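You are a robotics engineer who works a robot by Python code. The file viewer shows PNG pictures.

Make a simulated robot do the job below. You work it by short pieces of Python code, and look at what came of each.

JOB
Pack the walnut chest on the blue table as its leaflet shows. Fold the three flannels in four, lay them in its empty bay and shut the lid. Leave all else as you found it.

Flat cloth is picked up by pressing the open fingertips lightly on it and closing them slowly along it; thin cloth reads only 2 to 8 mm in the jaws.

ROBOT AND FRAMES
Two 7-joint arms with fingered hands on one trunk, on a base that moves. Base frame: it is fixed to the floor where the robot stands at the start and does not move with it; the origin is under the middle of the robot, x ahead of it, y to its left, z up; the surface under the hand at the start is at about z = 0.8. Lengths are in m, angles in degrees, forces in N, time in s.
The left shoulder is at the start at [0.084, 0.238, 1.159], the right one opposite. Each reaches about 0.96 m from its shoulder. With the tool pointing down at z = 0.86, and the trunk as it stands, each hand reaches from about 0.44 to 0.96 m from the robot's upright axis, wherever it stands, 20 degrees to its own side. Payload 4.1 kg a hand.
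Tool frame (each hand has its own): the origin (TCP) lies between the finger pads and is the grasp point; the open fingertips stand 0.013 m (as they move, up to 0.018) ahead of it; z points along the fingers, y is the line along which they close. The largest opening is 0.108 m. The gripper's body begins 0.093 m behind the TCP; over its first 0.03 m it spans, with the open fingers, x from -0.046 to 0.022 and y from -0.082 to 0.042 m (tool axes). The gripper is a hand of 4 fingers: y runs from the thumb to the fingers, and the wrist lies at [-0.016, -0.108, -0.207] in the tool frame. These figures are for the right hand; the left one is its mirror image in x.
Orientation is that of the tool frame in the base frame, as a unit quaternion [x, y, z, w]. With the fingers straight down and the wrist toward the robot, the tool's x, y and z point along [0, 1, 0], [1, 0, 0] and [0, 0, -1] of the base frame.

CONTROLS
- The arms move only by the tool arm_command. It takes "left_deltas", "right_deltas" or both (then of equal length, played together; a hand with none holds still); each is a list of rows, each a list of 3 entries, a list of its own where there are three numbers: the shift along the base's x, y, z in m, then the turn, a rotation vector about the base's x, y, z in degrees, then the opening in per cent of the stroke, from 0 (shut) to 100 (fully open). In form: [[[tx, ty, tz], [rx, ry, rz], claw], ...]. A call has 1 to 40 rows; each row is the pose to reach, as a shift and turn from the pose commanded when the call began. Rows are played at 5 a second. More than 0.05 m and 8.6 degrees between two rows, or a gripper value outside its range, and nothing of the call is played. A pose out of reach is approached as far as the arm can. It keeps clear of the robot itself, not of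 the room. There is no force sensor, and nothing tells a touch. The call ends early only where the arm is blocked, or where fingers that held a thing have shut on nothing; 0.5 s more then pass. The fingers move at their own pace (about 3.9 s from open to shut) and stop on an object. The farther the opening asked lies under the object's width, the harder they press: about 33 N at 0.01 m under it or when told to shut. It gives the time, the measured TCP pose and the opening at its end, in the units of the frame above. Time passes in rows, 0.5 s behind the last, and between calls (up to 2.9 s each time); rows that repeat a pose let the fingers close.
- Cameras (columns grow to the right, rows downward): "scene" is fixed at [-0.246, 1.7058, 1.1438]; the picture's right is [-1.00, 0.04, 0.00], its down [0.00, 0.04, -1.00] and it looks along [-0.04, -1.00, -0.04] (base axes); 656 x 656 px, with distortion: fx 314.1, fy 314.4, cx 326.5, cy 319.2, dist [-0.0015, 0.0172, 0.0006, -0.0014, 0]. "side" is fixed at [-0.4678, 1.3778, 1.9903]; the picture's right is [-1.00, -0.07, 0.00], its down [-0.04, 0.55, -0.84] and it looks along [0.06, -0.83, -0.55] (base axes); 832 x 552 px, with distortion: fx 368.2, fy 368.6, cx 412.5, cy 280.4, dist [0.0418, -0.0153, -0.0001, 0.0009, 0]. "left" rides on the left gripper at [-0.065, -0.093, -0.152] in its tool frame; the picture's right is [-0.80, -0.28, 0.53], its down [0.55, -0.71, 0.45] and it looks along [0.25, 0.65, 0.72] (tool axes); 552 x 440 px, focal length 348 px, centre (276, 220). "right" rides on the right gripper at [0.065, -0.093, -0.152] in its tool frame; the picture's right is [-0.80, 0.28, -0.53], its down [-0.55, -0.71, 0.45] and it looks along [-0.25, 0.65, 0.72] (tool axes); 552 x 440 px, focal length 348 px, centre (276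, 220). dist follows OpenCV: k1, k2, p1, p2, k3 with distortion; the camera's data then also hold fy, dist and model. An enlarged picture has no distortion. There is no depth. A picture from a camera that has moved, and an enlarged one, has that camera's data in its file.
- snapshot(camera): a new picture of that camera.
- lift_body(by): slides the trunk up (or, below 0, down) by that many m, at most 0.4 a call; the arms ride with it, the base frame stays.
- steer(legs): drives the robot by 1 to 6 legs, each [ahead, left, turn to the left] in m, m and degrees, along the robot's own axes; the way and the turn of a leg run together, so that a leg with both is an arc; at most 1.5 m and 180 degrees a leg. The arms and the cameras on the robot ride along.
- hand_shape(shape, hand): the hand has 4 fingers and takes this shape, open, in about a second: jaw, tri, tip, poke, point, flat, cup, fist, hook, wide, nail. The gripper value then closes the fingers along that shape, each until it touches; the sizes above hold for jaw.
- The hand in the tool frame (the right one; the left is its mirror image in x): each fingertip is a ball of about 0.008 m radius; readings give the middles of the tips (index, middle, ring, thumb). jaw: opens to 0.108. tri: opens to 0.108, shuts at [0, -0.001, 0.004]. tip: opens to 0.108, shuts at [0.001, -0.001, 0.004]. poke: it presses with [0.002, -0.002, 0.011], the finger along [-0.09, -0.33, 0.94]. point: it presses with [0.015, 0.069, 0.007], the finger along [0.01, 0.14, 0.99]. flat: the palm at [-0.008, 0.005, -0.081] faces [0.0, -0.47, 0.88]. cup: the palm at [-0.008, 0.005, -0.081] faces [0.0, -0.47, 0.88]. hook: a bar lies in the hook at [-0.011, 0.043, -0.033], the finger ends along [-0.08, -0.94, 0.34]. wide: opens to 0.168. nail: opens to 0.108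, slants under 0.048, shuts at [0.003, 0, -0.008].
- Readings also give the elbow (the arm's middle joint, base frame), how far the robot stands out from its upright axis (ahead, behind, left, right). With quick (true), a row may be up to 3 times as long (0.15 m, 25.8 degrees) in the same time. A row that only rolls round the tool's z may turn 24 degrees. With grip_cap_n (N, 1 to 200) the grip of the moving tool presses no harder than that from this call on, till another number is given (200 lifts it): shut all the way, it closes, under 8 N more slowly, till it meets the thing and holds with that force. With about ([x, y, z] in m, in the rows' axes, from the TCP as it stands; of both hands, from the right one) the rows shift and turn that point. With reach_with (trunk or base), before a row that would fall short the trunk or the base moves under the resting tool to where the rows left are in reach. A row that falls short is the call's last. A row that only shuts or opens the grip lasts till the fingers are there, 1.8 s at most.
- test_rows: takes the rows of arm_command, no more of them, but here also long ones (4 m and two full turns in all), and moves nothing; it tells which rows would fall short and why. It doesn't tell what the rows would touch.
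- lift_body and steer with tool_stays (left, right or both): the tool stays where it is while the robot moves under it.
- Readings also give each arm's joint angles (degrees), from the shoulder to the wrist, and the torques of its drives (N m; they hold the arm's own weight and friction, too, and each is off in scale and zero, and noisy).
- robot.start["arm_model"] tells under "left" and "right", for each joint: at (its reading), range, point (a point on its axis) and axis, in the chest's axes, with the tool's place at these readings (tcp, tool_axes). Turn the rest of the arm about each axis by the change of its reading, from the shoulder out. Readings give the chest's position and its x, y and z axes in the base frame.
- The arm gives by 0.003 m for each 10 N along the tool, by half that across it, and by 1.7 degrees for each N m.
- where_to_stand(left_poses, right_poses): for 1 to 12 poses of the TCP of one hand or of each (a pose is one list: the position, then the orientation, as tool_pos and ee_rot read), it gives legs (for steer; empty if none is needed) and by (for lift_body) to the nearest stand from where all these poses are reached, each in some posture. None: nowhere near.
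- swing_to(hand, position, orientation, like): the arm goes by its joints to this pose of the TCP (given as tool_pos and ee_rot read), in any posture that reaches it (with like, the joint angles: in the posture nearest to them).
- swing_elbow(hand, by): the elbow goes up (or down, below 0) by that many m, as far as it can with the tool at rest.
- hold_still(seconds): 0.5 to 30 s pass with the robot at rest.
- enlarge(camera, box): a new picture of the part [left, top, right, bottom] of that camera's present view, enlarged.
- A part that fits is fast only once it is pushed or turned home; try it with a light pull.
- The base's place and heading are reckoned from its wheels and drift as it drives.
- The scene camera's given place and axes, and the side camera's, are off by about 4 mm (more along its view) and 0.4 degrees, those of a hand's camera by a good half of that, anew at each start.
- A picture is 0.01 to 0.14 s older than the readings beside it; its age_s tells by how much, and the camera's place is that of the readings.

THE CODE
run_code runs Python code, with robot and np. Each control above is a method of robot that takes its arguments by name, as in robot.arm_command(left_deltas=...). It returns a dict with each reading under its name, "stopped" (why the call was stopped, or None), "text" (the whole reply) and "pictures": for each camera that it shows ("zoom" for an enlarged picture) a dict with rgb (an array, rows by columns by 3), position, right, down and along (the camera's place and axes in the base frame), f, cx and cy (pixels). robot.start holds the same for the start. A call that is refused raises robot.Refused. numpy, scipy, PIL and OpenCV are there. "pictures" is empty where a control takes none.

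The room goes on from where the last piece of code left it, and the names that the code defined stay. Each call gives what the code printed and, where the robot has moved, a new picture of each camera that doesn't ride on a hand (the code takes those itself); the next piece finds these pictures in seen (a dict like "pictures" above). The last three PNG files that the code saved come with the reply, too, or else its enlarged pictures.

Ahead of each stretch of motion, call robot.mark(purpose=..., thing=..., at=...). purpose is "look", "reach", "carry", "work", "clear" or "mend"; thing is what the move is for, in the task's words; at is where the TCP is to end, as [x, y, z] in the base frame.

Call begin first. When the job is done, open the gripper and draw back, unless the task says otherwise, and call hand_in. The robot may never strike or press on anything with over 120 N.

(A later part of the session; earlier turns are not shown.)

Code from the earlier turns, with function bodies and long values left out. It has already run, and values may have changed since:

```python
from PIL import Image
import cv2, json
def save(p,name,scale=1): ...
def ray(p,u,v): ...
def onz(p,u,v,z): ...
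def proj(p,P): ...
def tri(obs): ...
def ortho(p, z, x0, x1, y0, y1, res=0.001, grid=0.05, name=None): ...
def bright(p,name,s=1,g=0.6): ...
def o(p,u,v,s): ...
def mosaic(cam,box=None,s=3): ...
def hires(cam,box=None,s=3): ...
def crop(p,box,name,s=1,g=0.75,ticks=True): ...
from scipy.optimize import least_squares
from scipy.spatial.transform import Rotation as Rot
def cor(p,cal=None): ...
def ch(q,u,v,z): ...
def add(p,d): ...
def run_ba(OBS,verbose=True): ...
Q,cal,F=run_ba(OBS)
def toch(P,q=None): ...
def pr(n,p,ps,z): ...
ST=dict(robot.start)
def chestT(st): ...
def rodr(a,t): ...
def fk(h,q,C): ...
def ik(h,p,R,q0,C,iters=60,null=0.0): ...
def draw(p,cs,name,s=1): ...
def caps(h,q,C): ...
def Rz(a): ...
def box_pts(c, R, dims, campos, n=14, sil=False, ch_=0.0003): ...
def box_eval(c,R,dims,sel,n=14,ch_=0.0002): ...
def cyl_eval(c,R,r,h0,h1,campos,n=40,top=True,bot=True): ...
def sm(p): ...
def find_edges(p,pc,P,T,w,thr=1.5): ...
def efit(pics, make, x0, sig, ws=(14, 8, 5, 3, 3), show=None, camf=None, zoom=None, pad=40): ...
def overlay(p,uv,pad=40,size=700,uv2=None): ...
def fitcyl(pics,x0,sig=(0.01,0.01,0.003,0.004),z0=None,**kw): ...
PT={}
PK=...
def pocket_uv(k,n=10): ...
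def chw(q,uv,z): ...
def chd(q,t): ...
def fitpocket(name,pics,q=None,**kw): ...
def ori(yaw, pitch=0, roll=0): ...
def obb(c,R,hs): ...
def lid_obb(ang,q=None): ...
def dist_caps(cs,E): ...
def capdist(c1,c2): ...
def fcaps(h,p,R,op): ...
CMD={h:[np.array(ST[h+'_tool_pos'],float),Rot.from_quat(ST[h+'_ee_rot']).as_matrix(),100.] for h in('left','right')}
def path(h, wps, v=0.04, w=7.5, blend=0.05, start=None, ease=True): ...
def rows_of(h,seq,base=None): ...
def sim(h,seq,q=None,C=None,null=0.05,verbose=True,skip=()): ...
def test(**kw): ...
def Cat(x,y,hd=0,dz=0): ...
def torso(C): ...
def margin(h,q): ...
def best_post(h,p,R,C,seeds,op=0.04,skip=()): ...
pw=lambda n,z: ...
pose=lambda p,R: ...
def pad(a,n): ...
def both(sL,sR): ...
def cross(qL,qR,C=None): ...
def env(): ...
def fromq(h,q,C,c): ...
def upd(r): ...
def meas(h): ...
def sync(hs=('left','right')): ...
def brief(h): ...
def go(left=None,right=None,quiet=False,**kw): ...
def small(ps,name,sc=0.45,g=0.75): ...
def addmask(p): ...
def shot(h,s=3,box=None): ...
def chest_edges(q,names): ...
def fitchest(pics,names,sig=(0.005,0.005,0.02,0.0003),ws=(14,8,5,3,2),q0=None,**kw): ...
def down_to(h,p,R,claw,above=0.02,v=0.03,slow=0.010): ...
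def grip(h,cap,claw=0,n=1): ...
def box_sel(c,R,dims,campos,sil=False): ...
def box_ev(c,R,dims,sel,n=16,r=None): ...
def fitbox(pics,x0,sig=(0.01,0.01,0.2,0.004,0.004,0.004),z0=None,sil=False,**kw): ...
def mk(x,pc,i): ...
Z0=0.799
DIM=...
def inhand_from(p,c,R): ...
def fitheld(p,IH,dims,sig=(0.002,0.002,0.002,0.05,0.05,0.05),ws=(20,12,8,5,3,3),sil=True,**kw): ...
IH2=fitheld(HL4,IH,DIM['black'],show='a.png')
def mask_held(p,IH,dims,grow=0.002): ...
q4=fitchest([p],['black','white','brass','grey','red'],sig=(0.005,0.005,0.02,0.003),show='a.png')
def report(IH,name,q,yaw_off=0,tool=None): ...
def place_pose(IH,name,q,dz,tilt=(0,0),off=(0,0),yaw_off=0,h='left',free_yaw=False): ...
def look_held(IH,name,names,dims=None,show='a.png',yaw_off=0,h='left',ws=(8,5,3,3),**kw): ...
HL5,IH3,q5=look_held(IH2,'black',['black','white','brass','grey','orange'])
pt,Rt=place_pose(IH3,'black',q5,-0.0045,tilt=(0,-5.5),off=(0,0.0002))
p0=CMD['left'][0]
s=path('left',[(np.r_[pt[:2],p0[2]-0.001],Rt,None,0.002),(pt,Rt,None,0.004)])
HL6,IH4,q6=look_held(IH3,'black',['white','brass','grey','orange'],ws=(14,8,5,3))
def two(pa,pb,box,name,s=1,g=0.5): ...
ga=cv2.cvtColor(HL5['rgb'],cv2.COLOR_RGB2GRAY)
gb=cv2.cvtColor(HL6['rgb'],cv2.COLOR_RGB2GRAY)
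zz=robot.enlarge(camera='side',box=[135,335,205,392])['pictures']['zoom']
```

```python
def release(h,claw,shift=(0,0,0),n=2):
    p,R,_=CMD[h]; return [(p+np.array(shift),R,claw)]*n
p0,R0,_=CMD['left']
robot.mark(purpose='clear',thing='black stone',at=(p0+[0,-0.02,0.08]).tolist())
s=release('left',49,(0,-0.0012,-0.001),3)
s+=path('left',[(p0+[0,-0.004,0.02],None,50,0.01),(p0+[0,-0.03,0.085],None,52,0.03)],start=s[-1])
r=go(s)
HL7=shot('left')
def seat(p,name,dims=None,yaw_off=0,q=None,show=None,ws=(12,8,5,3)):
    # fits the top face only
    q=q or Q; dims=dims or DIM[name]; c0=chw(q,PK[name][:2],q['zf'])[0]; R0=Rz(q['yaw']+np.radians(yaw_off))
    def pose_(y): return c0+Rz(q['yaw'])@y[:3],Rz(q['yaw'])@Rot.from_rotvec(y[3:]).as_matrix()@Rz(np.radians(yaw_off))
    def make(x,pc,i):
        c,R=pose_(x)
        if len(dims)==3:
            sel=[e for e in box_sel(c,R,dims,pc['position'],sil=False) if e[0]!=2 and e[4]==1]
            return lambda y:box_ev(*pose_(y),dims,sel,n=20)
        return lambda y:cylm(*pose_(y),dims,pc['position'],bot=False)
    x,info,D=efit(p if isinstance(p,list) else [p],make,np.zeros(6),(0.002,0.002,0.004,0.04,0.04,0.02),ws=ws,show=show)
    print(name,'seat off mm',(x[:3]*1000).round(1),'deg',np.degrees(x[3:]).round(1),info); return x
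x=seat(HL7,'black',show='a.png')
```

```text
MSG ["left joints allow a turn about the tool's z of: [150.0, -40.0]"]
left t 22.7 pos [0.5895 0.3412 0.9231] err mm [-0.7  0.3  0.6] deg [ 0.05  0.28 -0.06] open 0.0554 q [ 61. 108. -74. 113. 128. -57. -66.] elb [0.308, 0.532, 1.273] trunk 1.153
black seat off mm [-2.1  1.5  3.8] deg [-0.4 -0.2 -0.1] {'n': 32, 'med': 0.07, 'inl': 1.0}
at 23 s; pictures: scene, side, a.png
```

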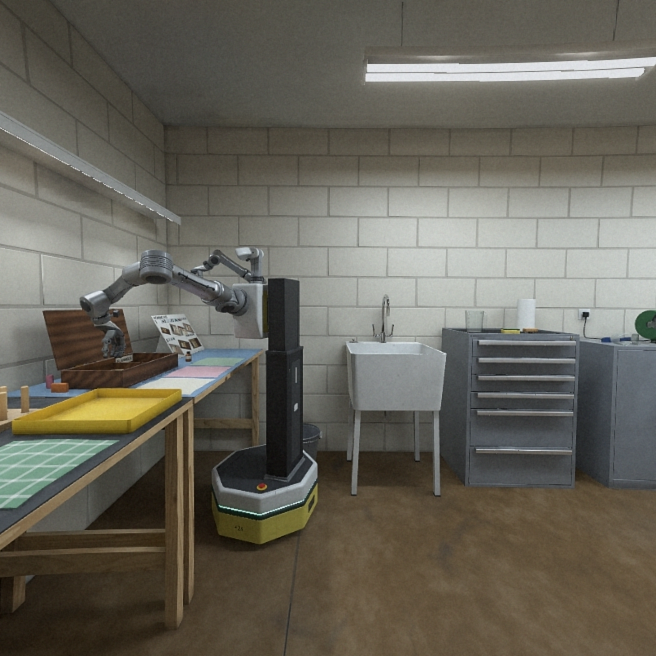

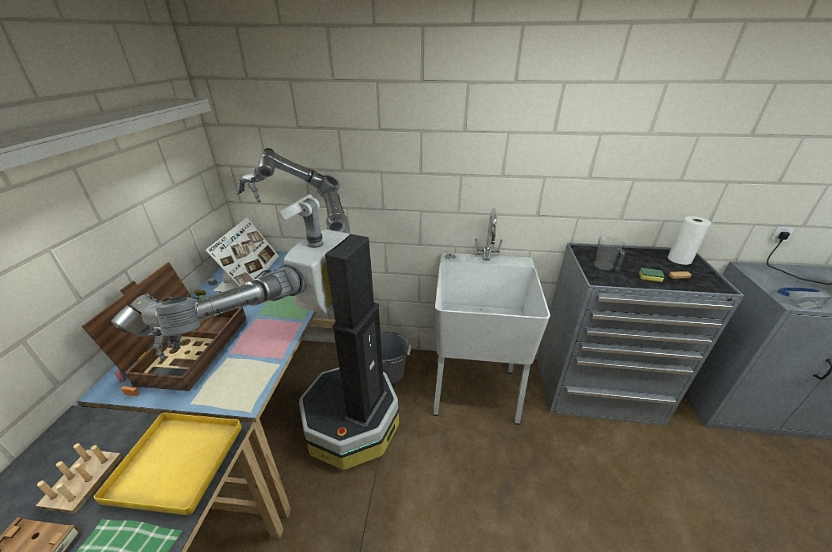

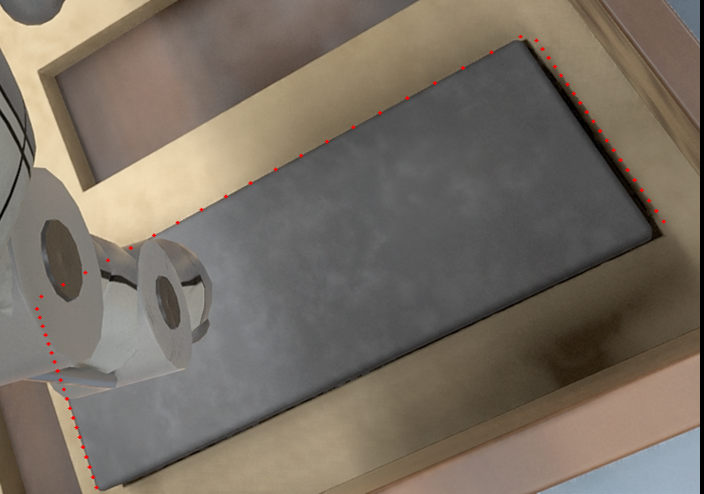

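```python
def top_sel(c,R,dims,campos):
    sel=[e for e in box_sel(c,R,dims,campos,sil=True) if e[0]!=2 and e[4]==1]
    have={(e[0],e[3]) for e in sel}
    for ax in(0,1):
        for si in(-1,1):
            if (ax,si) not in have: sel.append((ax,1-ax,2,si,1,np.array([0.707,0.707])))
    return sel
def seat(p,name,dims=None,yaw_off=0,q=None,show=None,ws=(4,3,2)):
    q=q or Q; dims=dims or DIM[name]; c0=chw(q,PK[name][:2],q['zf'])[0]
    def pose_(y): return c0+Rz(q['yaw'])@y[:3],Rz(q['yaw'])@Rot.from_rotvec(y[3:]).as_matrix()@Rz(np.radians(yaw_off))
    def make(x,pc,i):
        c,R=pose_(x)
        if len(dims)==3:
            sel=top_sel(c,R,dims,pc['position']); return lambda y:box_ev(*pose_(y),dims,sel,n=20)
        return lambda y:cylm(*pose_(y),dims,pc['position'],bot=False)
    x,info,D=efit(p if isinstance(p,list) else [p],make,np.zeros(6),(0.0007,0.0007,0.003,0.02,0.02,0.01),ws=ws,show=show)
    print(name,'seat off mm',(x[:3]*1000).round(1),'deg',np.degrees(x[3:]).round(1),info); return x
HSx=hires('side',[130,330,215,385],6)
x=seat([HL7,HSx],'black',show='a.png')
w=PT['white']; Rg=ori(np.degrees(w[2])-90,0); pg=np.array([w[0],w[1],0.8215])-0.005*Rg[:,0]
sync(('left',)); s=path('left',[([0.60,0.15,0.94],ori(-90,-3),54),(pg+[0,0.02,0.105],Rg,54),(pg+[0,0,0.06],Rg,54,0.025)])
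qs=sim('left',s+path('left',[(pg,None,50)],start=s[-1]))
```

```text
black seat off mm [ 0.5  1.2 -1.4] deg [ 2.  -0.1 -0.1] {'n': 95, 'med': 0.12, 'inl': 0.99}
left 19 rows ikerr 0.0 q [ 65.  54. -76. 109.  78. -42.  -2.] elbow [0.52 0.32 1.1 ] {'rightw': (0.023, 'th', 18), 'table': (0.009, 'fi', 18)}
at 23 s; pictures: a.png
```

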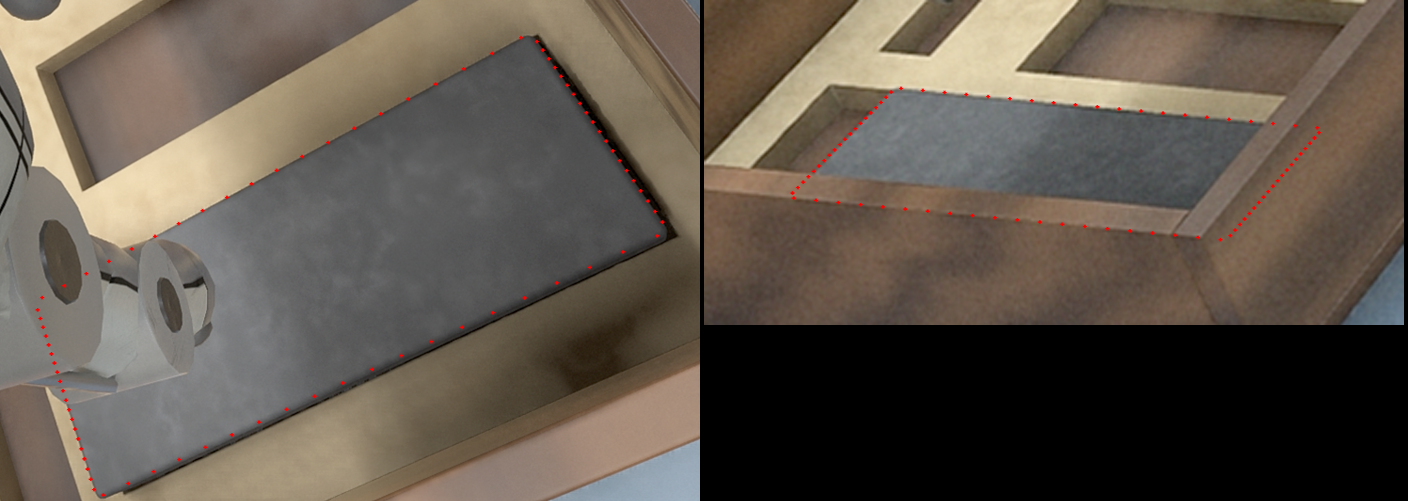

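```python
robot.mark(purpose='reach',thing='white stone',at=pg.tolist())
r=go(s); assert not r['stopped']
HL8=shot('left')
w=fitbox([HL8],list(w[:3])+list(DIM['white']),sig=(0.005,0.005,0.05,0.0001,0.0001,0.002),sil=True,ws=(14,8,5,3),show='a.png')
t_=fitbox([HL8],list(PT['teal'][:3])+list(DIM['teal']),sig=(0.005,0.005,0.05,0.0001,0.0001,0.002),sil=True,ws=(14,8,5,3))
```

```text
MSG ["left joints allow a turn about the tool's z of: [180.0, -150.0]"]
left t 26.8 pos [ 0.6098 -0.1102  0.8807] err mm [ 0.1  0.1 -0.8] deg [-0.11 -0.   -0.07] open 0.0574 q [ 77.  59. -84. 114.  85. -38.   0.] elb [0.525, 0.32, 1.175] trunk 1.153
xy [ 0.6162 -0.1098] yaw 0.22 dims [0.1343 0.04   0.0279] {'n': 50, 'med': 0.18, 'inl': 0.98}
xy [ 0.6274 -0.1807] yaw 18.83 dims [0.0439 0.016  0.0308] {'n': 52, 'med': 0.08, 'inl': 1.0}
at 27 s; pictures: scene, side, a.png
```

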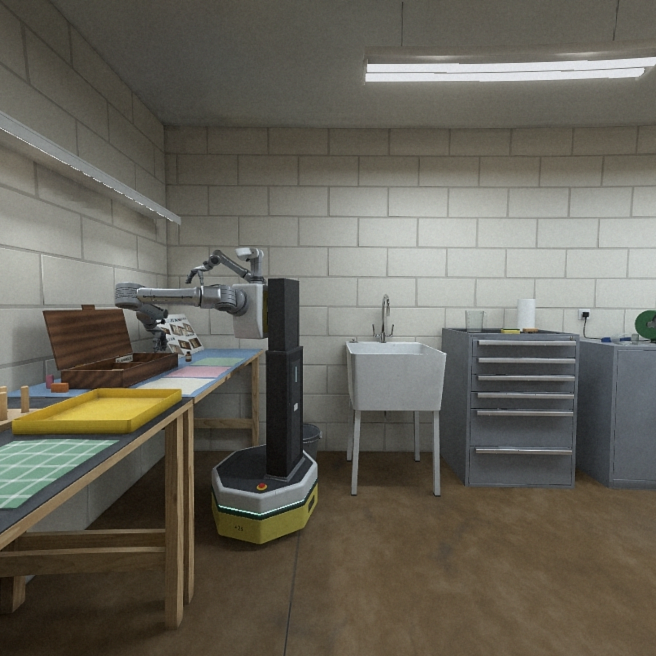

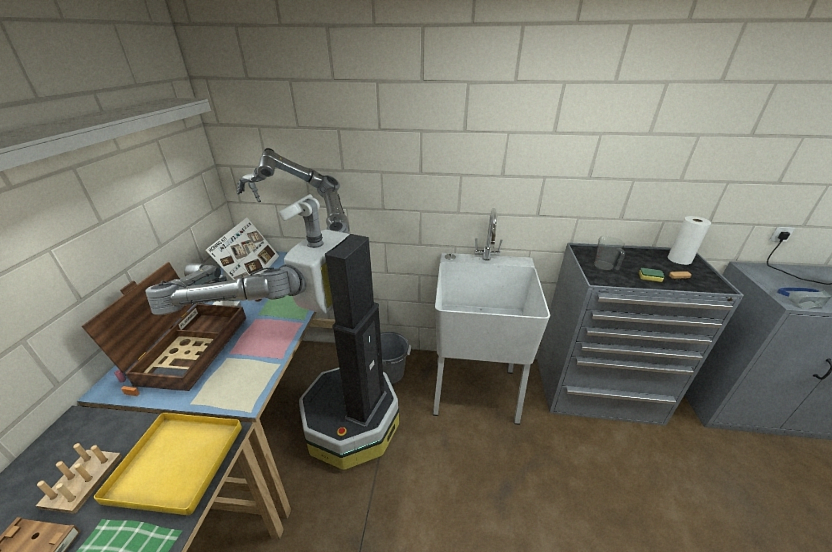

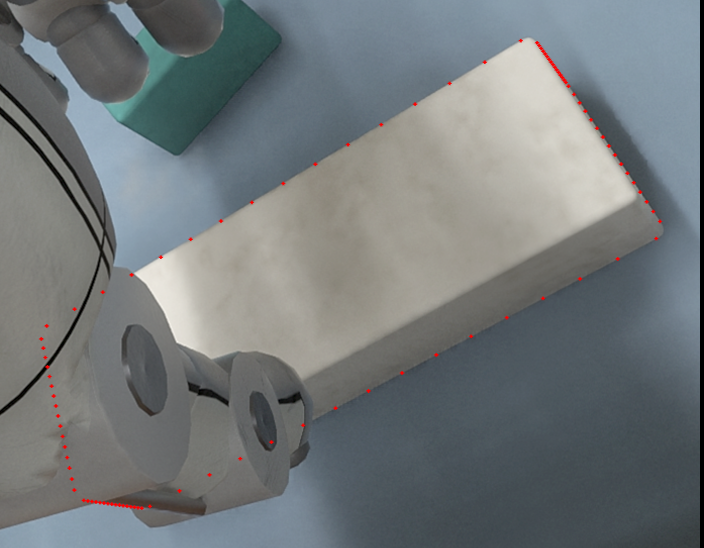

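```python
def efit(pics,make,x0,sig,ws=(14,8,5,3,3),show=None,camf=None,zoom=None,pad=40):
    x=np.array(x0,float); x0=x.copy(); sig=np.array(sig,float); pcs=[cor(p) for p in pics]
    camf=camf or (lambda x,i:pcs[i])
    for w in ws:
        D=[]
        for i,p in enumerate(pics):
            pc=camf(x,i); f=make(x,pc,i); P,T=f(x); sm(p); e,n,ok=find_edges(p,pc,P,T,w); D.append((pc,f,e,n,ok))
        fs=max(0.8,w/5)
        def raw(xx): return np.concatenate([(((proj(camf(xx,i),f(xx)[0])-e)*n).sum(1))[ok] for i,(pc,f,e,n,ok) in enumerate(D)])
        def res(d):
            xx=x+d*sig; r=raw(xx); return np.r_[np.sign(r)*fs*np.sqrt(np.log1p((r/fs)**2)),(xx-x0)/sig*0.7]
        sol=least_squares(res,np.zeros(len(x)),max_nfev=30); x=x+sol.x*sig
    r=raw(x); info=dict(n=len(r),med=round(float(np.median(np.abs(r))),2),inl=round(float((np.abs(r)<1.2).mean()),2))
    if show:
        ims=[overlay(pics[i],proj(camf(x,i),f(x)[0]),pad=pad,size=zoom or min(560,1400//len(pics))) for i,(pc,f,e,n,ok) in enumerate(D)]
        hh=max(a.shape[0] for a in ims)
        Image.fromarray(np.concatenate([np.pad(a,((0,hh-a.shape[0]),(0,4),(0,0))) for a in ims],1)).save(show)
    return x,info,D
DIM['white']=(0.13,0.04,0.028); DIM['teal']=(0.044,0.016,0.030); DIM['orange']=(0.058,0.014,0.034)
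FIX=(0.005,0.005,0.05,0.00002,0.00002,0.0005)
w=fitbox([HL8],[0.614,-0.1098,0.004]+list(DIM['white']),sig=FIX,sil=True,ws=(6,4,3))
PT['teal']=t_
Rg=ori(np.degrees(w[2])-90,0); pg=np.array([w[0],w[1],0.8235])-0.005*Rg[:,0]
r=go(down_to('left',pg,Rg,48),quiet=True); assert not r['stopped']
r=grip('left',18)
HL9=shot('left'); w2=fitbox([HL9],w,sig=FIX,sil=True,ws=(14,8,5,3))
IH=inhand_from(HL9,np.r_[w2[:2],Z0],Rz(w2[2]))
def carry_pose(IH,name,dz,yaw_off=0,**kw): return place_pose(IH,name,Q,dz,yaw_off=yaw_off,**kw)
pt,Rt=carry_pose(IH,'white',0.025)
robot.mark(purpose='carry',thing='white stone',at=(pt-[0,0,0.035]).tolist())
sync(('left',)); p0=CMD['left'][0]
s=path('left',[(p0+[0,0,0.03],None,None,0.015),(p0+[0,0.005,0.10],None,None,0.03),([0.60,0.0,0.935],None,None,0.035),(np.r_[pt[0],pt[1]-0.03,0.93],Rt,None,0.035),(pt,Rt,None,0.02)])
qs=sim('left',s); r=go(s)
HL10,IH2,q5=look_held(IH,'white',['white','brass','grey','orange','pink'],ws=(20,12,8,5,3))
```

```text
xy [ 0.6141 -0.1098] yaw 0.27 dims [0.13  0.04  0.028] {'n': 47, 'med': 0.24, 'inl': 0.91}
MSG ["left joints allow a turn about the tool's z of: [180.0, -160.0]"]
MSG ["left joints allow a turn about the tool's z of: [180.0, -160.0]"]
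left t 29.8 pos [ 0.6093 -0.1101  0.8235] err mm [ 0.2 -0.3  0. ] deg [-0.23 -0.   -0.27] open 0.0352 q [ 72.  56. -85. 111.  79. -35.   0.] elb [0.526, 0.314, 1.138] trunk 1.153
xy [ 0.6139 -0.109 ] yaw 0.68 dims [0.13  0.04  0.028] {'n': 29, 'med': 0.28, 'inl': 0.83}
left 21 rows ikerr 0.0 q [ 48. 103. -68. 111. 137. -49. -77.] elbow [0.33 0.53 1.25] {'rightw': (0.024, 'th', 0), 'table': (0.015, 'fi', 0)}
MSG ["left joints allow a turn about the tool's z of: [150.0, -30.0]"]
left t 35.3 pos [0.5769 0.3041 0.8685] err mm [0.2 0.6 0.4] deg [ 0.23 -0.01  0.41] open 0.0345 q [ 56. 104. -77. 112. 138. -48. -77.] elb [0.326, 0.529, 1.255] trunk 1.154
held shift mm [ 0.1 -0.5 -0.1] deg [ 1.19  1.28 -0.73] {'n': 49, 'med': 0.24, 'inl': 1.0}
chest [0.6055 0.1978] -2.81 zi 0.8185 {'n': 58, 'med': 0.11, 'inl': 1.0}
bottom centre off pocket (u,v) mm [0.94 1.86] above insert mm 25.7 yaw 1.23 tilt(u,v) [-1.27 -1.42]
at 35 s; pictures: scene, side, a.png
```

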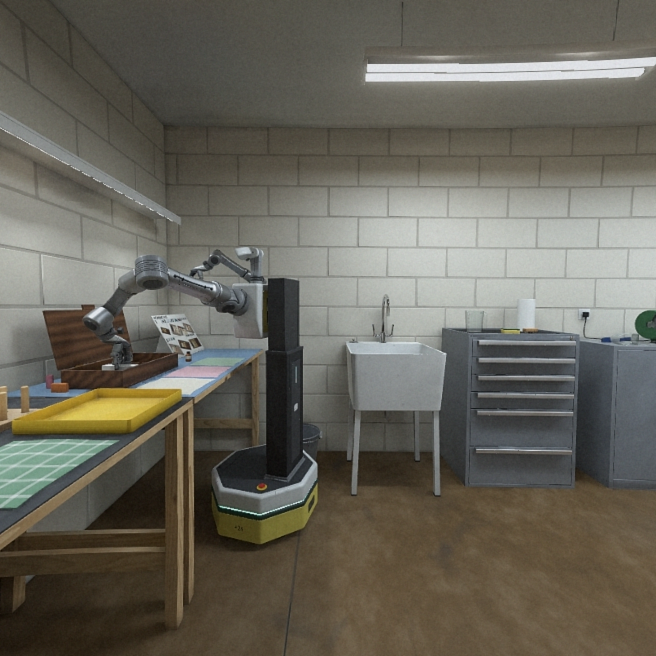

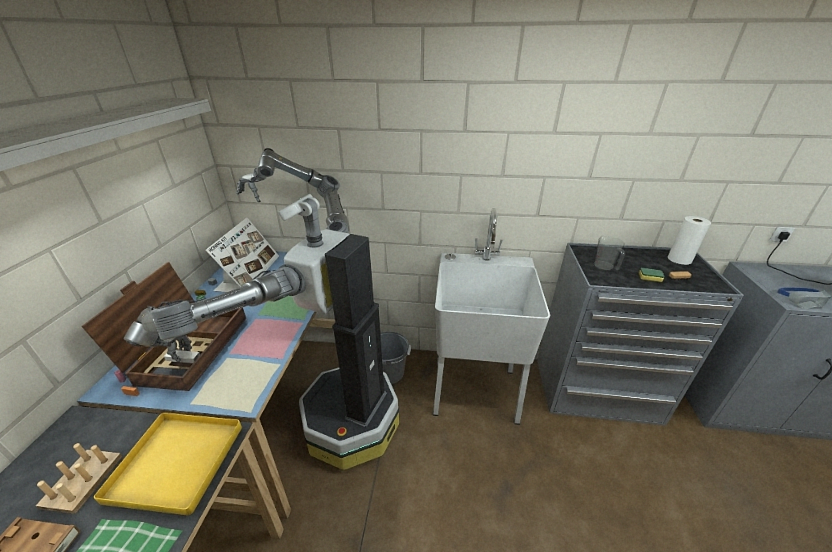

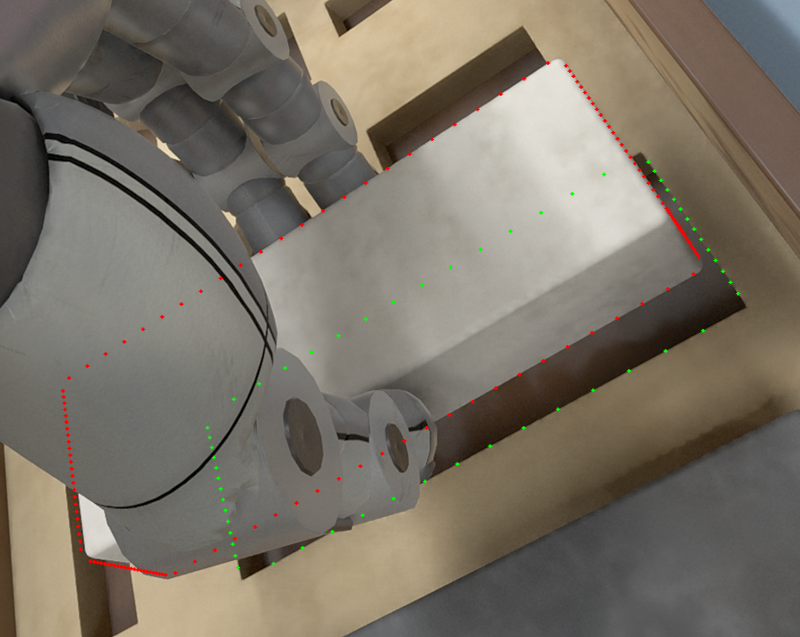

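```python
def addmask(p):
    Hh,W=p['rgb'].shape[:2]; m=np.zeros((Hh,W),np.uint8); h=p['cam']; pc=cor(p); tp,R=p['tool']; sx=1 if h=='right' else -1
    poly=np.array([(0,565),(430,390),(560,392),(612,455),(600,600),(620,680),(720,800),(760,950),(600,1100),(385,990),(310,1110),(110,1320),(0,1320)],float)
    if h=='right': poly=np.c_[1656-poly[:,0]+20,poly[:,1]-40]
    s=p['f']/(347.9*3); poly=(poly-[828,660])*s+[p['cx'],p['cy']]
    cv2.fillPoly(m,[poly.astype(np.int32)],1)
    tips=p['tips']; chains=[]
    for i,kn in enumerate([(0.012,0.033,-0.082),(-0.008,0.036,-0.087),(-0.03,0.03,-0.08)]):
        kn=np.array(kn)*[sx,1,1]; mid=(kn+tips[i])/2+[0,[0.008,0.02,0.015][i],0]; chains+=[(tips[i],mid,0.0085),(mid,kn,0.011)]
    kn=np.array([-0.008*sx,-0.038,-0.10]); mid=tips[3]*0.42+kn*0.58; mid[1]=-0.047
    ip=tips[3]*0.6+mid*0.4; chains+=[(tips[3],ip,0.0085),(ip,mid,0.0105),(mid,kn,0.013)]
    for a,b_,r in chains:
        for t in np.linspace(0,1,12):
            c=tp+R@(a+(b_-a)*t); uv=proj(pc,c)[0]; dd=np.linalg.norm(c-pc['position'])
            cv2.circle(m,(int(uv[0]),int(uv[1])),int(r*p['f']/dd*1.1),1,-1)
    p['_mask']=m>0; return p
addmask(HL10); addmask(HL9)
w3=fitbox([HL9],w2,sig=FIX,sil=True,ws=(10,6,4,3)); IHb=inhand_from(HL9,np.r_[w3[:2],Z0],Rz(w3[2]))
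IH3=fitheld(HL10,IHb,DIM['white'],ws=(14,10,6,4,3),show='a.png',zoom=800); report(IH3,'white',q5)
a=HL10['rgb'].copy(); a[HL10['_mask']]=(a[HL10['_mask']]*0.6+[90,0,0]).astype(np.uint8); small([{'rgb':a}],'b.png',0.4)
```

```text
xy [ 0.6138 -0.1091] yaw 0.56 dims [0.13   0.04   0.0281] {'n': 28, 'med': 0.1, 'inl': 0.89}
held shift mm [ 0.2 -0.5  0. ] deg [ 0.83  1.23 -0.8 ] {'n': 49, 'med': 0.26, 'inl': 0.96}
bottom centre off pocket (u,v) mm [0.92 1.67] above insert mm 25.6 yaw 1.18 tilt(u,v) [-1.22 -1.06]
at 35 s; pictures: a.png, b.png
```

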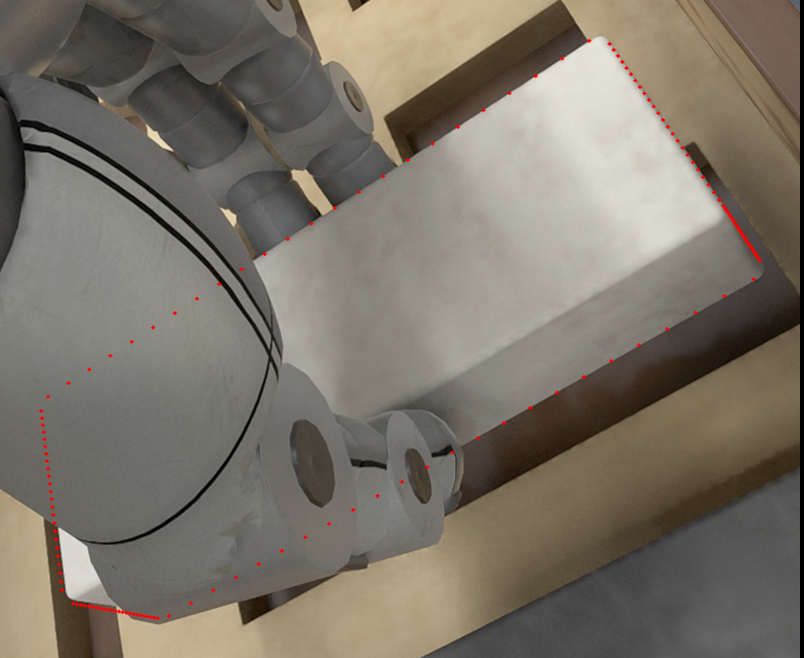

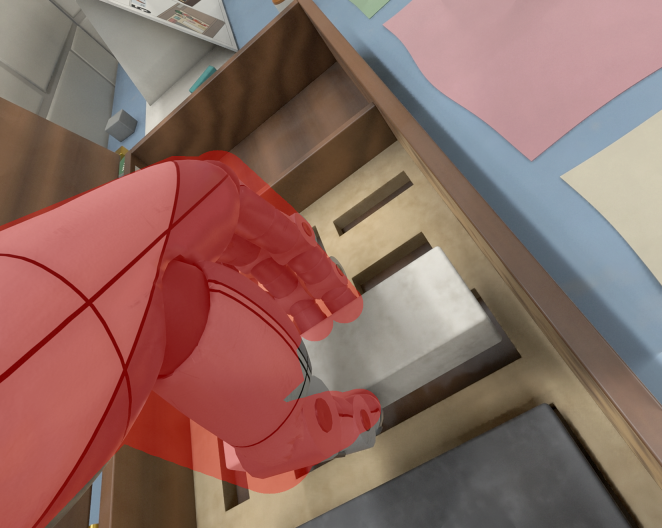

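```python
def addmask(p):
    Hh,W=p['rgb'].shape[:2]; m=np.zeros((Hh,W),np.uint8); h=p['cam']; pc=cor(p); tp,R=p['tool']; sx=1 if h=='right' else -1
    poly=np.array([(0,565),(430,390),(560,392),(612,455),(600,600),(640,680),(740,780),(785,880),(800,950),(850,1000),(850,1130),(680,1197),(615,1165),(575,1105),(385,1000),(310,1110),(110,1320),(0,1320)],float)
    if h=='right': poly=np.c_[1656-poly[:,0]+25,poly[:,1]-45]
    s=p['f']/(347.9*3); poly=(poly-[828,660])*s+[p['cx'],p['cy']]
    cv2.fillPoly(m,[poly.astype(np.int32)],1)
    tips=p['tips']; chains=[]
    for i,kn in enumerate([(0.012,0.033,-0.082),(-0.008,0.036,-0.087),(-0.03,0.03,-0.08)]):
        kn=np.array(kn)*[sx,1,1]; mid=(kn+tips[i])/2+[0,[0.008,0.02,0.015][i],0]; chains+=[(tips[i],mid,0.0085),(mid,kn,0.010)]
    ip=np.array([tips[3][0],tips[3][1]*0.5-0.027,-0.022]); mid=np.array([tips[3][0],-0.049,-0.05]); chains+=[(tips[3],ip,0.0095),(ip,mid,0.0105)]
    for a,b_,r in chains:
        for t in np.linspace(0,1,12):
            c=tp+R@(a+(b_-a)*t); uv=proj(pc,c)[0]; dd=np.linalg.norm(c-pc['position'])
            cv2.circle(m,(int(uv[0]),int(uv[1])),int(r*p['f']/dd*1.1),1,-1)
    p['_mask']=m>0; return p
addmask(HL10); addmask(HL9)
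w3=fitbox([HL9],w2,sig=FIX,sil=True,ws=(10,6,4,3)); IHb=inhand_from(HL9,np.r_[w3[:2],Z0],Rz(w3[2]))
IH3=fitheld(HL10,IHb,DIM['white'],ws=(14,10,6,4,3),show='a.png',zoom=700); report(IH3,'white',q5)
```

```text
xy [ 0.6139 -0.109 ] yaw 0.61 dims [0.13   0.04   0.0283] {'n': 41, 'med': 0.36, 'inl': 0.93}
held shift mm [0.1 0.1 0.8] deg [ 1.42  0.95 -0.6 ] {'n': 69, 'med': 0.37, 'inl': 0.93}
bottom centre off pocket (u,v) mm [0.81 1.38] above insert mm 24.9 yaw 1.03 tilt(u,v) [-0.95 -1.65]
at 35 s; pictures: a.png
```

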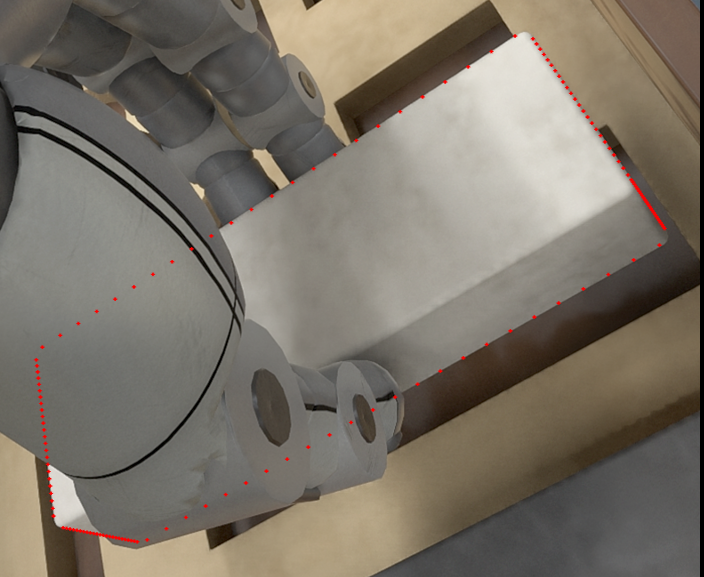

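```python
def offs(I,name,q,yaw_off=0,h='left'):
    tp,TR=meas(h); c=tp+TR@I[0]; Rl=Rz(q['yaw']).T@TR@I[1]
    return (toch(c,q)-PK[name][:2])*1000,(c[2]-q['zi'])*1000,(np.degrees(np.arctan2(Rl[1,0],Rl[0,0]))-yaw_off+90)%180-90
def stage1(I,name,q,names,dz=0.004,h='left',yaw_off=0,show='a.png',**kw):
    pt,Rt=place_pose(I,name,q,dz,yaw_off=yaw_off,h=h,**kw); sync((h,)); p0=CMD[h][0]
    mid=np.r_[pt[:2],pt[2]+0.35*(p0[2]-pt[2])]
    r=go(**{h:path(h,[(mid,Rt,None,0.012),(pt,Rt,None,0.007)])},quiet=True); assert not r['stopped']
    return look_held(I,name,names,yaw_off=yaw_off,h=h,show=show,ws=(6,4,3))
def stage2(I,name,q,dz=-0.0095,h='left',yaw_off=0,**kw):
    pt,Rt=place_pose(I,name,q,dz,yaw_off=yaw_off,h=h,**kw); sync((h,)); p0=CMD[h][0]
    return go(**{h:path(h,[(np.r_[pt[:2],p0[2]-0.0015],Rt,None,0.002),(pt,Rt,None,0.005)])})
def moved(pa,pb,I,dims,name='b.png',size=600):
    pc=cor(pa); tp,TR=pa['tool']; c,R=tp+TR@I[0],TR@I[1]
    if len(dims)==2: dims=(2*dims[0],2*dims[0],dims[1])
    uv=proj(pc,np.array([c+R@np.array([sx*dims[0]/2,sy*dims[1]/2,sz]) for sx in(-1,1) for sy in(-1,1) for sz in(0,dims[2])]))
    l,t=np.maximum(uv.min(0)-50,0).astype(int); r_,b_=(uv.max(0)+50).astype(int)
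    ga,gb=[cv2.cvtColor(p['rgb'],cv2.COLOR_RGB2GRAY)[t:b_,l:r_] for p in(pa,pb)]
    a=((np.stack([ga,gb,gb],-1)/255.)**0.6*255).astype(np.uint8); s=size/max(a.shape[:2]); Image.fromarray(cv2.resize(a,None,fx=s,fy=s,interpolation=cv2.INTER_AREA)).save(name)
_go=go
def go(left=None,right=None,quiet=False,**kw):
    S={h:s for h,s in(('left',left),('right',right)) if s}
    n=max(len(s) for s in S.values()); S={h:pad(list(s),n) for h,s in S.items()}
    for i in range(0,n,40):
        r=robot.arm_command(**{h+'_deltas':rows_of(h,s[i:i+40]) for h,s in S.items()},**kw); upd(r)
        for h,s in S.items(): CMD[h]=list(s[min(i+40,n)-1])
        extra=[l for l in r['text'].split('\n') if not any(l.startswith(k) for k in('time','left_','right_','trunk','robot x','stands','chest')) and 'allow a turn' not in l]
        if extra: print('MSG',extra)
        if r['stopped']:
            print('STOPPED',r['stopped']); [brief(h) for h in S]; sync(tuple(S)); return r
    if not quiet:
        for h in S: brief(h)
    return r
NB=['white','brass','grey','orange','pink']
HL11,IH4,q6=stage1(IH3,'white',q5,NB,show=None)
o_=offs(IH4,'white',q6); assert np.abs(o_[0]).max()<1.5 and abs(o_[2])<1
r=stage2(IH4,'white',q6,dz=-0.009)
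HL12=shot('left'); moved(HL11,HL12,IH4,DIM['white']); report(IH4,'white',q6)
```

```text
held shift mm [-0.1 -0.7 -0.6] deg [-1.32 -0.78  0.52] {'n': 78, 'med': 0.11, 'inl': 0.99}
chest [0.6051 0.1983] -2.81 zi 0.818 {'n': 50, 'med': 0.08, 'inl': 0.98}
bottom centre off pocket (u,v) mm [-0.12 -0.71] above insert mm 4.5 yaw -0.52 tilt(u,v) [0.6 1.4]
left t 38.5 pos [0.5763 0.303  0.8336] err mm [ 0.3 -0.4 -0. ] deg [ 0.22  0.27 -0.06] open 0.0345 q [ 53. 101. -78. 111. 137. -45. -79.] elb [0.341, 0.526, 1.238] trunk 1.154
bottom centre off pocket (u,v) mm [ 0.21 -0.27] above insert mm -9.0 yaw -0.06 tilt(u,v) [ 0.28 -0.2 ]
at 38 s; pictures: scene, side, b.png
```

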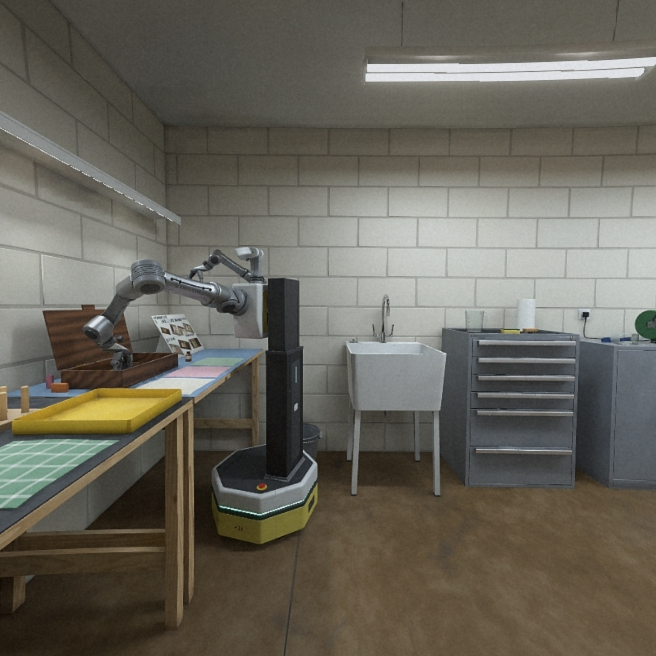

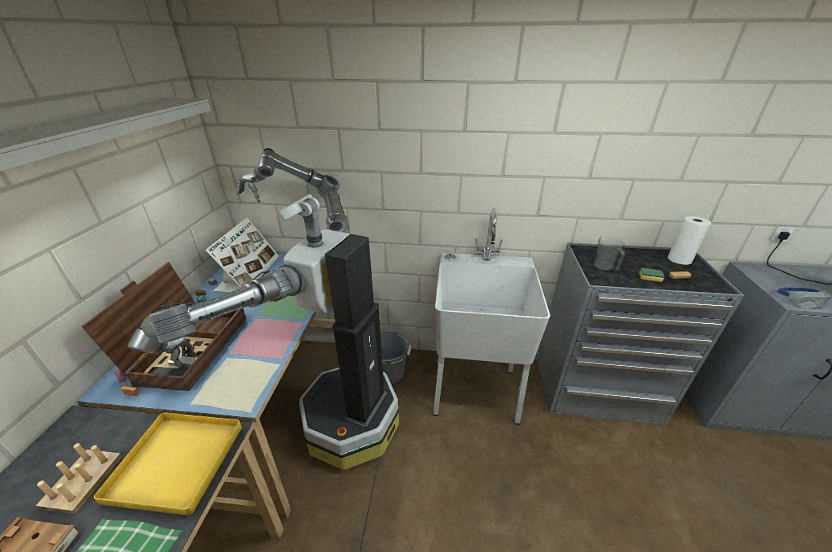

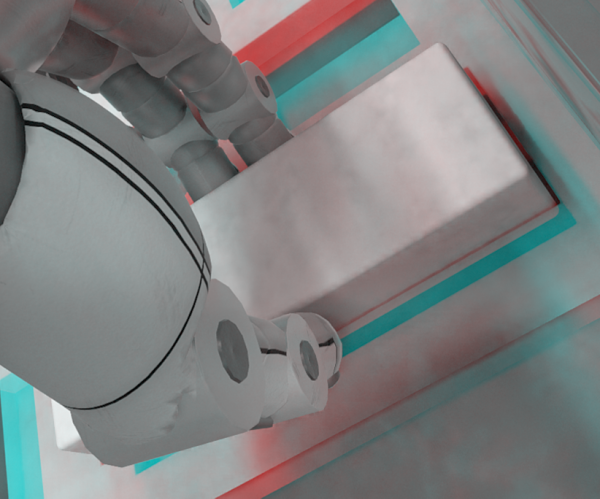

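```python
p0,R0,_=CMD['left']
robot.mark(purpose='clear',thing='white stone',at=(p0+[0,-0.02,0.1]).tolist())
s=release('left',42,(0,0,-0.001),3)
s+=path('left',[(p0+[0,0,0.025],None,43,0.012),(p0+[0.01,-0.02,0.10],None,55,0.03)],start=s[-1])
r=go(s,quiet=True)
HL13=shot('left'); x=seat(HL13,'white',show='a.png')
r=robot.hand_shape(shape='tip',hand='left'); upd(r); CMD['left'][2]=100; print(ST['left_fingertips'],ST['left_opening'])
t_=PT['teal']; Rg=ori(np.degrees(t_[2]),0,12); pg=np.array([t_[0],t_[1],0.8255])
robot.mark(purpose='reach',thing='teal block',at=pg.tolist())
sync(('left',)); s=path('left',[([0.62,0.05,0.94],ori(-50,0,5),70),(pg+[0,0.01,0.085],Rg,54),(pg+[0,0,0.05],Rg,54,0.02)])
qs=sim('left',s+path('left',[(pg,None,50)],start=s[-1])); print(min(margin('left',q) for q in qs)); r=test(left=s)
```

```text
white seat off mm [-0.2 -0.4 -1.2] deg [ 0.1  0.5 -0.1] {'n': 28, 'med': 0.09, 'inl': 1.0}
[[-0.0007, 0.0612, 0.0031], [0.0101, -0.0037, -0.0477], [0.0276, -0.0087, -0.0551], [0.0074, -0.061, 0.0021]] 0.1006
left 23 rows ikerr 0.0 q [  93.   22. -106.   93.   69.  -89.  128.] elbow [0.53 0.07 1.19] {'table': (0.011, 'fi', 22), 'leaf': (0.015, 'palm1', 22)}
9.82462515761149
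every row is in reach
left fingertips at the last pose, as now bent (base frame): [[0.685, -0.161, 0.872], [0.624, -0.183, 0.927], [0.615, -0.17, 0.938], [0.567, -0.193, 0.874]]
at 42 s; pictures: scene, side, a.png
```

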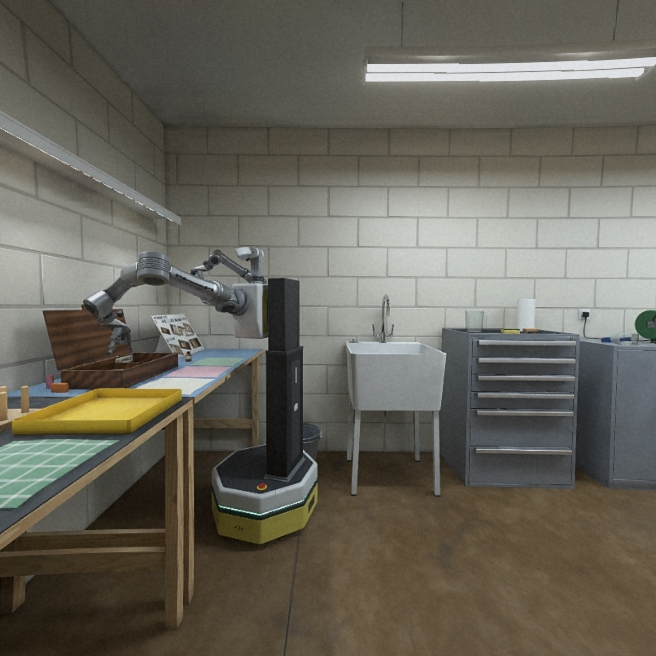

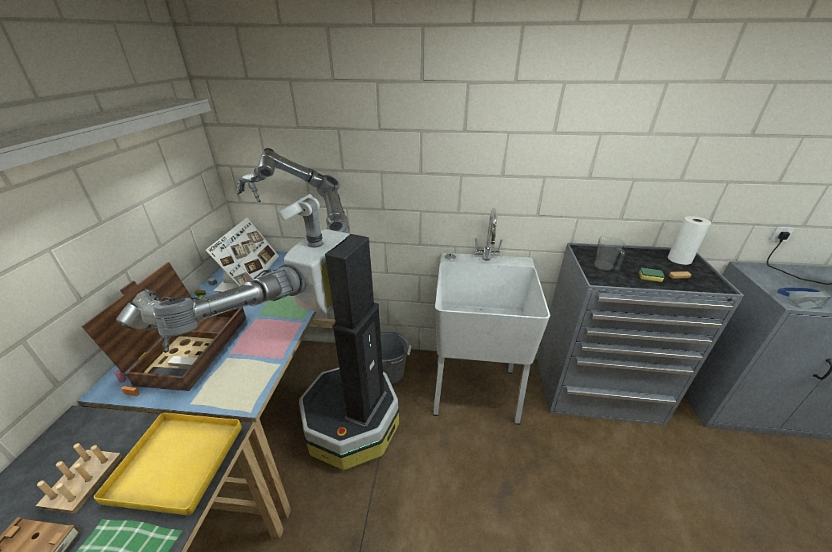

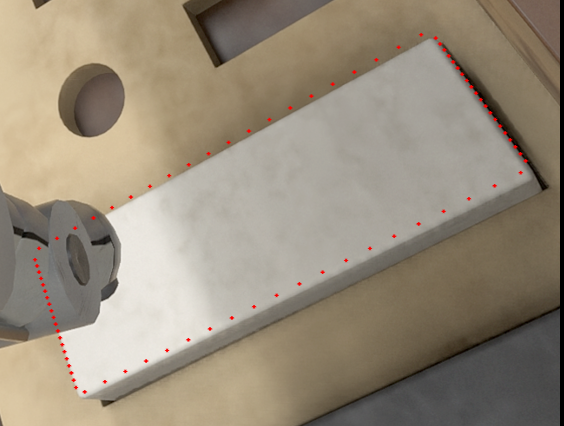

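```python
r=go(s); print(ST['left_fingertips'])
HL14=shot('left')
t2=fitbox([HL14],list(t_[:3])+list(DIM['teal']),sig=FIX,sil=True,ws=(10,6,4,3))
za=robot.enlarge(camera='side',box=[195,255,265,315])['pictures']['zoom']; zb=robot.enlarge(camera='scene',box=[145,305,205,365])['pictures']['zoom']
Image.fromarray(np.concatenate([((za['rgb'][:552]/255.)**0.7*255).astype(np.uint8),((cv2.resize(zb['rgb'],(552,552))/255.)**0.6*255).astype(np.uint8)],1)).save('a.png'); small([HL14],'b.png',0.4)
```

```text
left t 49.2 pos [ 0.6269 -0.1806  0.8743] err mm [-0.5  0.1 -1.2] deg [ 0.19 -0.13 -0.2 ] open 0.0597 q [  89.   26.  -94.   97.   66. -100.  124.] elb [0.534, 0.091, 1.178] trunk 1.155
[[-0.0008, 0.0374, 0.005], [0.0106, -0.0041, -0.0507], [0.0269, -0.0079, -0.0604], [0.0045, -0.0371, 0.0036]]
xy [ 0.626  -0.1817] yaw 19.06 dims [0.044  0.016  0.0301] {'n': 86, 'med': 0.1, 'inl': 1.0}
Traceback (most recent call last):
  File "code44", line 6, in <module>
    Image.fromarray(np.concatenate([((za['rgb'][:552]/255.)**0.7*255).astype(np.uint8),((cv2.resize(zb['rgb'],(552,552))/255.)**0.6*255).astype(np.uint8)],1)).save('a.png'); small([HL14],'b.png',0.4)
                    ~~~~~~~~~~~~~~^^^^^^^^^^^^^^^^^^^^^^^^^^^^^^^^^^^^^^^^^^^^^^^^^^^^^^^^^^^^^^^^^^^^^^^^^^^^^^^^^^^^^^^^^^^^^^^^^^^^^^^^^^^^^^^^^^^^^^^^^^^
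ValueError: all the input array dimensions except for the concatenation axis must match exactly, but along dimension 0, the array at index 0 has size 550 and the array at index 1 has size 552
at 49 s; pictures: scene, side, 390_zoom.png, 392_zoom.png, 393_zoom.png
```

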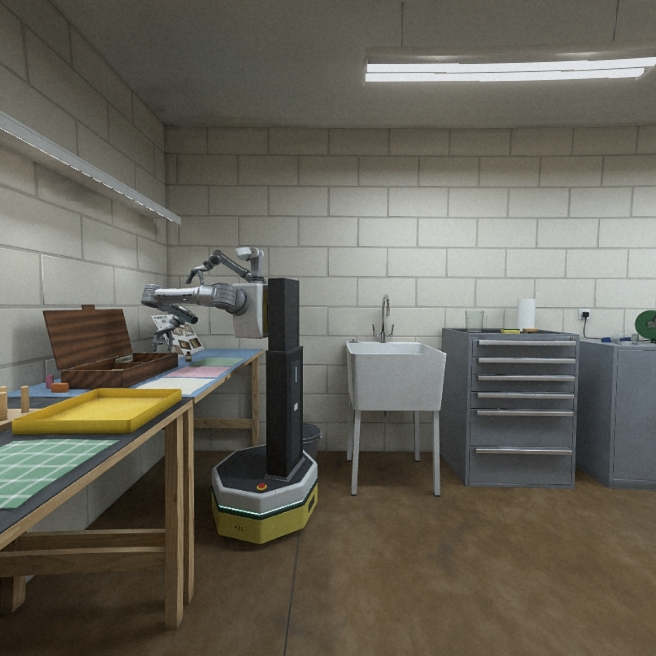

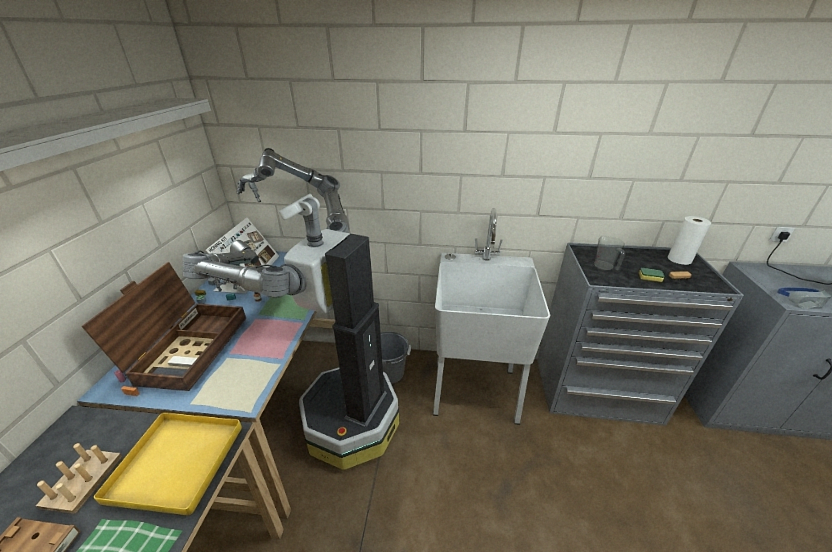

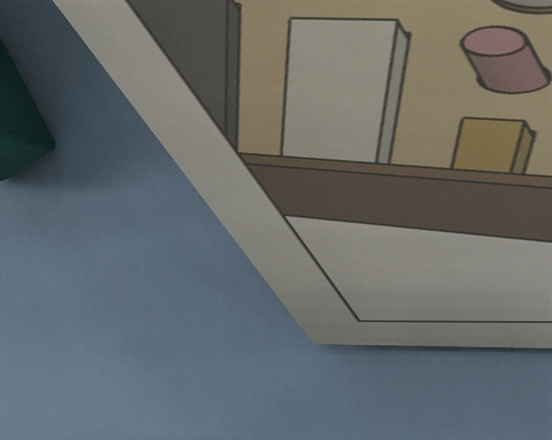

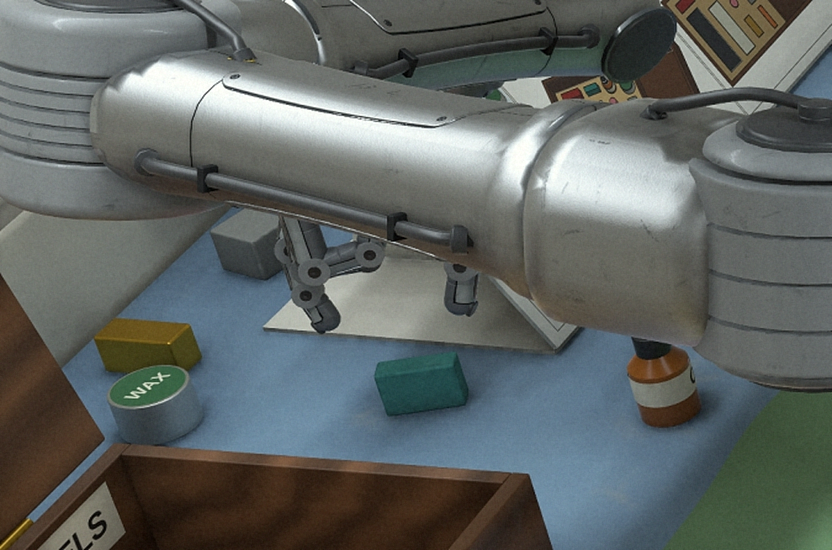

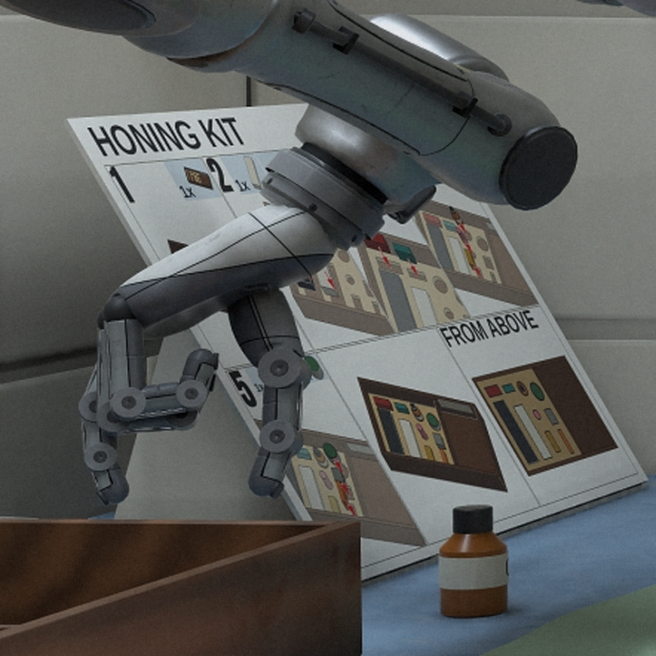

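```python
def pinch_pose(c,yaw,ztip,pitch=0,roll=0,mid=(0.0012,0,0.0045)):
    R=ori(yaw,pitch,roll); return np.array([c[0],c[1],ztip])-R@np.array(mid),R
pg,Rg=pinch_pose(t2,np.degrees(t2[2])+3.5,Z0+0.023,0,12)
r=go(down_to('left',pg,Rg,52),quiet=True); assert not r['stopped']
r=grip('left',10); print(ST['left_fingertips'])
HL15=shot('left'); t3=fitbox([HL15],t2,sig=FIX,sil=True,ws=(14,8,5,3),show='b.png')
IH=inhand_from(HL15,np.r_[t3[:2],Z0],Rz(t3[2]))
def hover_pose(IH,name,yaw_obj,dz,tilt=(0,0),off=(0,0),q=None):
    q=q or Q; Ro=Rz(q['yaw'])@Rot.from_rotvec(np.radians([-tilt[1],tilt[0],0])).as_matrix()@Rz(np.radians(yaw_obj)); R=Ro@IH[1].T
    return chw(q,np.array(PK[name][:2])+off,q['zi']+dz)[0]-R@IH[0],R
pt,Rt=hover_pose(IH,'teal',-90,0.025,tilt=(-5,0),off=(-0.003,0))
sync(('left',)); p0=CMD['left'][0]
s=path('left',[(p0+[0,0.003,0.03],None,None,0.015),(p0+[0,0.03,0.10],None,None,0.03),([0.63,0.08,0.935],ori(-50,0,14),None,0.035),(np.r_[pt[0]-0.025,pt[1]-0.02,0.925],Rt,None,0.035),(pt,Rt,None,0.02)])
qs=sim('left',s); print(min(margin('left',q) for q in qs),pt)
```

```text
left t 52.0 pos [ 0.6267 -0.1829  0.8265] err mm [-0.1  0.8  0.3] deg [ 0.07  0.1  -0.  ] open 0.0391 q [ 85.  23. -95.  92.  64. -99. 127.] elb [0.53, 0.079, 1.143] trunk 1.155
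[[-0.0001, 0.0239, 0.0038], [0.0093, -0.0035, -0.0562], [0.0273, -0.0069, -0.0651], [0.0031, -0.0298, 0.0032]]
xy [ 0.6242 -0.183 ] yaw 18.7 dims [0.044 0.016 0.03 ] {'n': 34, 'med': 0.16, 'inl': 0.97}
left 25 rows ikerr 0.0 q [ 68.  98. -90. 105. 135. -33. -82.] elbow [0.36 0.51 1.25] {'back': (0.003, 'fr', 24), 'lid': (0.014, 'fr', 24), 'table': (0.017, 'fi', 0), 'leaf': (0.014, 'palm1', 0), 'prop': (0.036, 'cam', 0)}
8.756770116596938 [0.6830798  0.29207218 0.87094804]
at 52 s; pictures: scene, side, b.png
```

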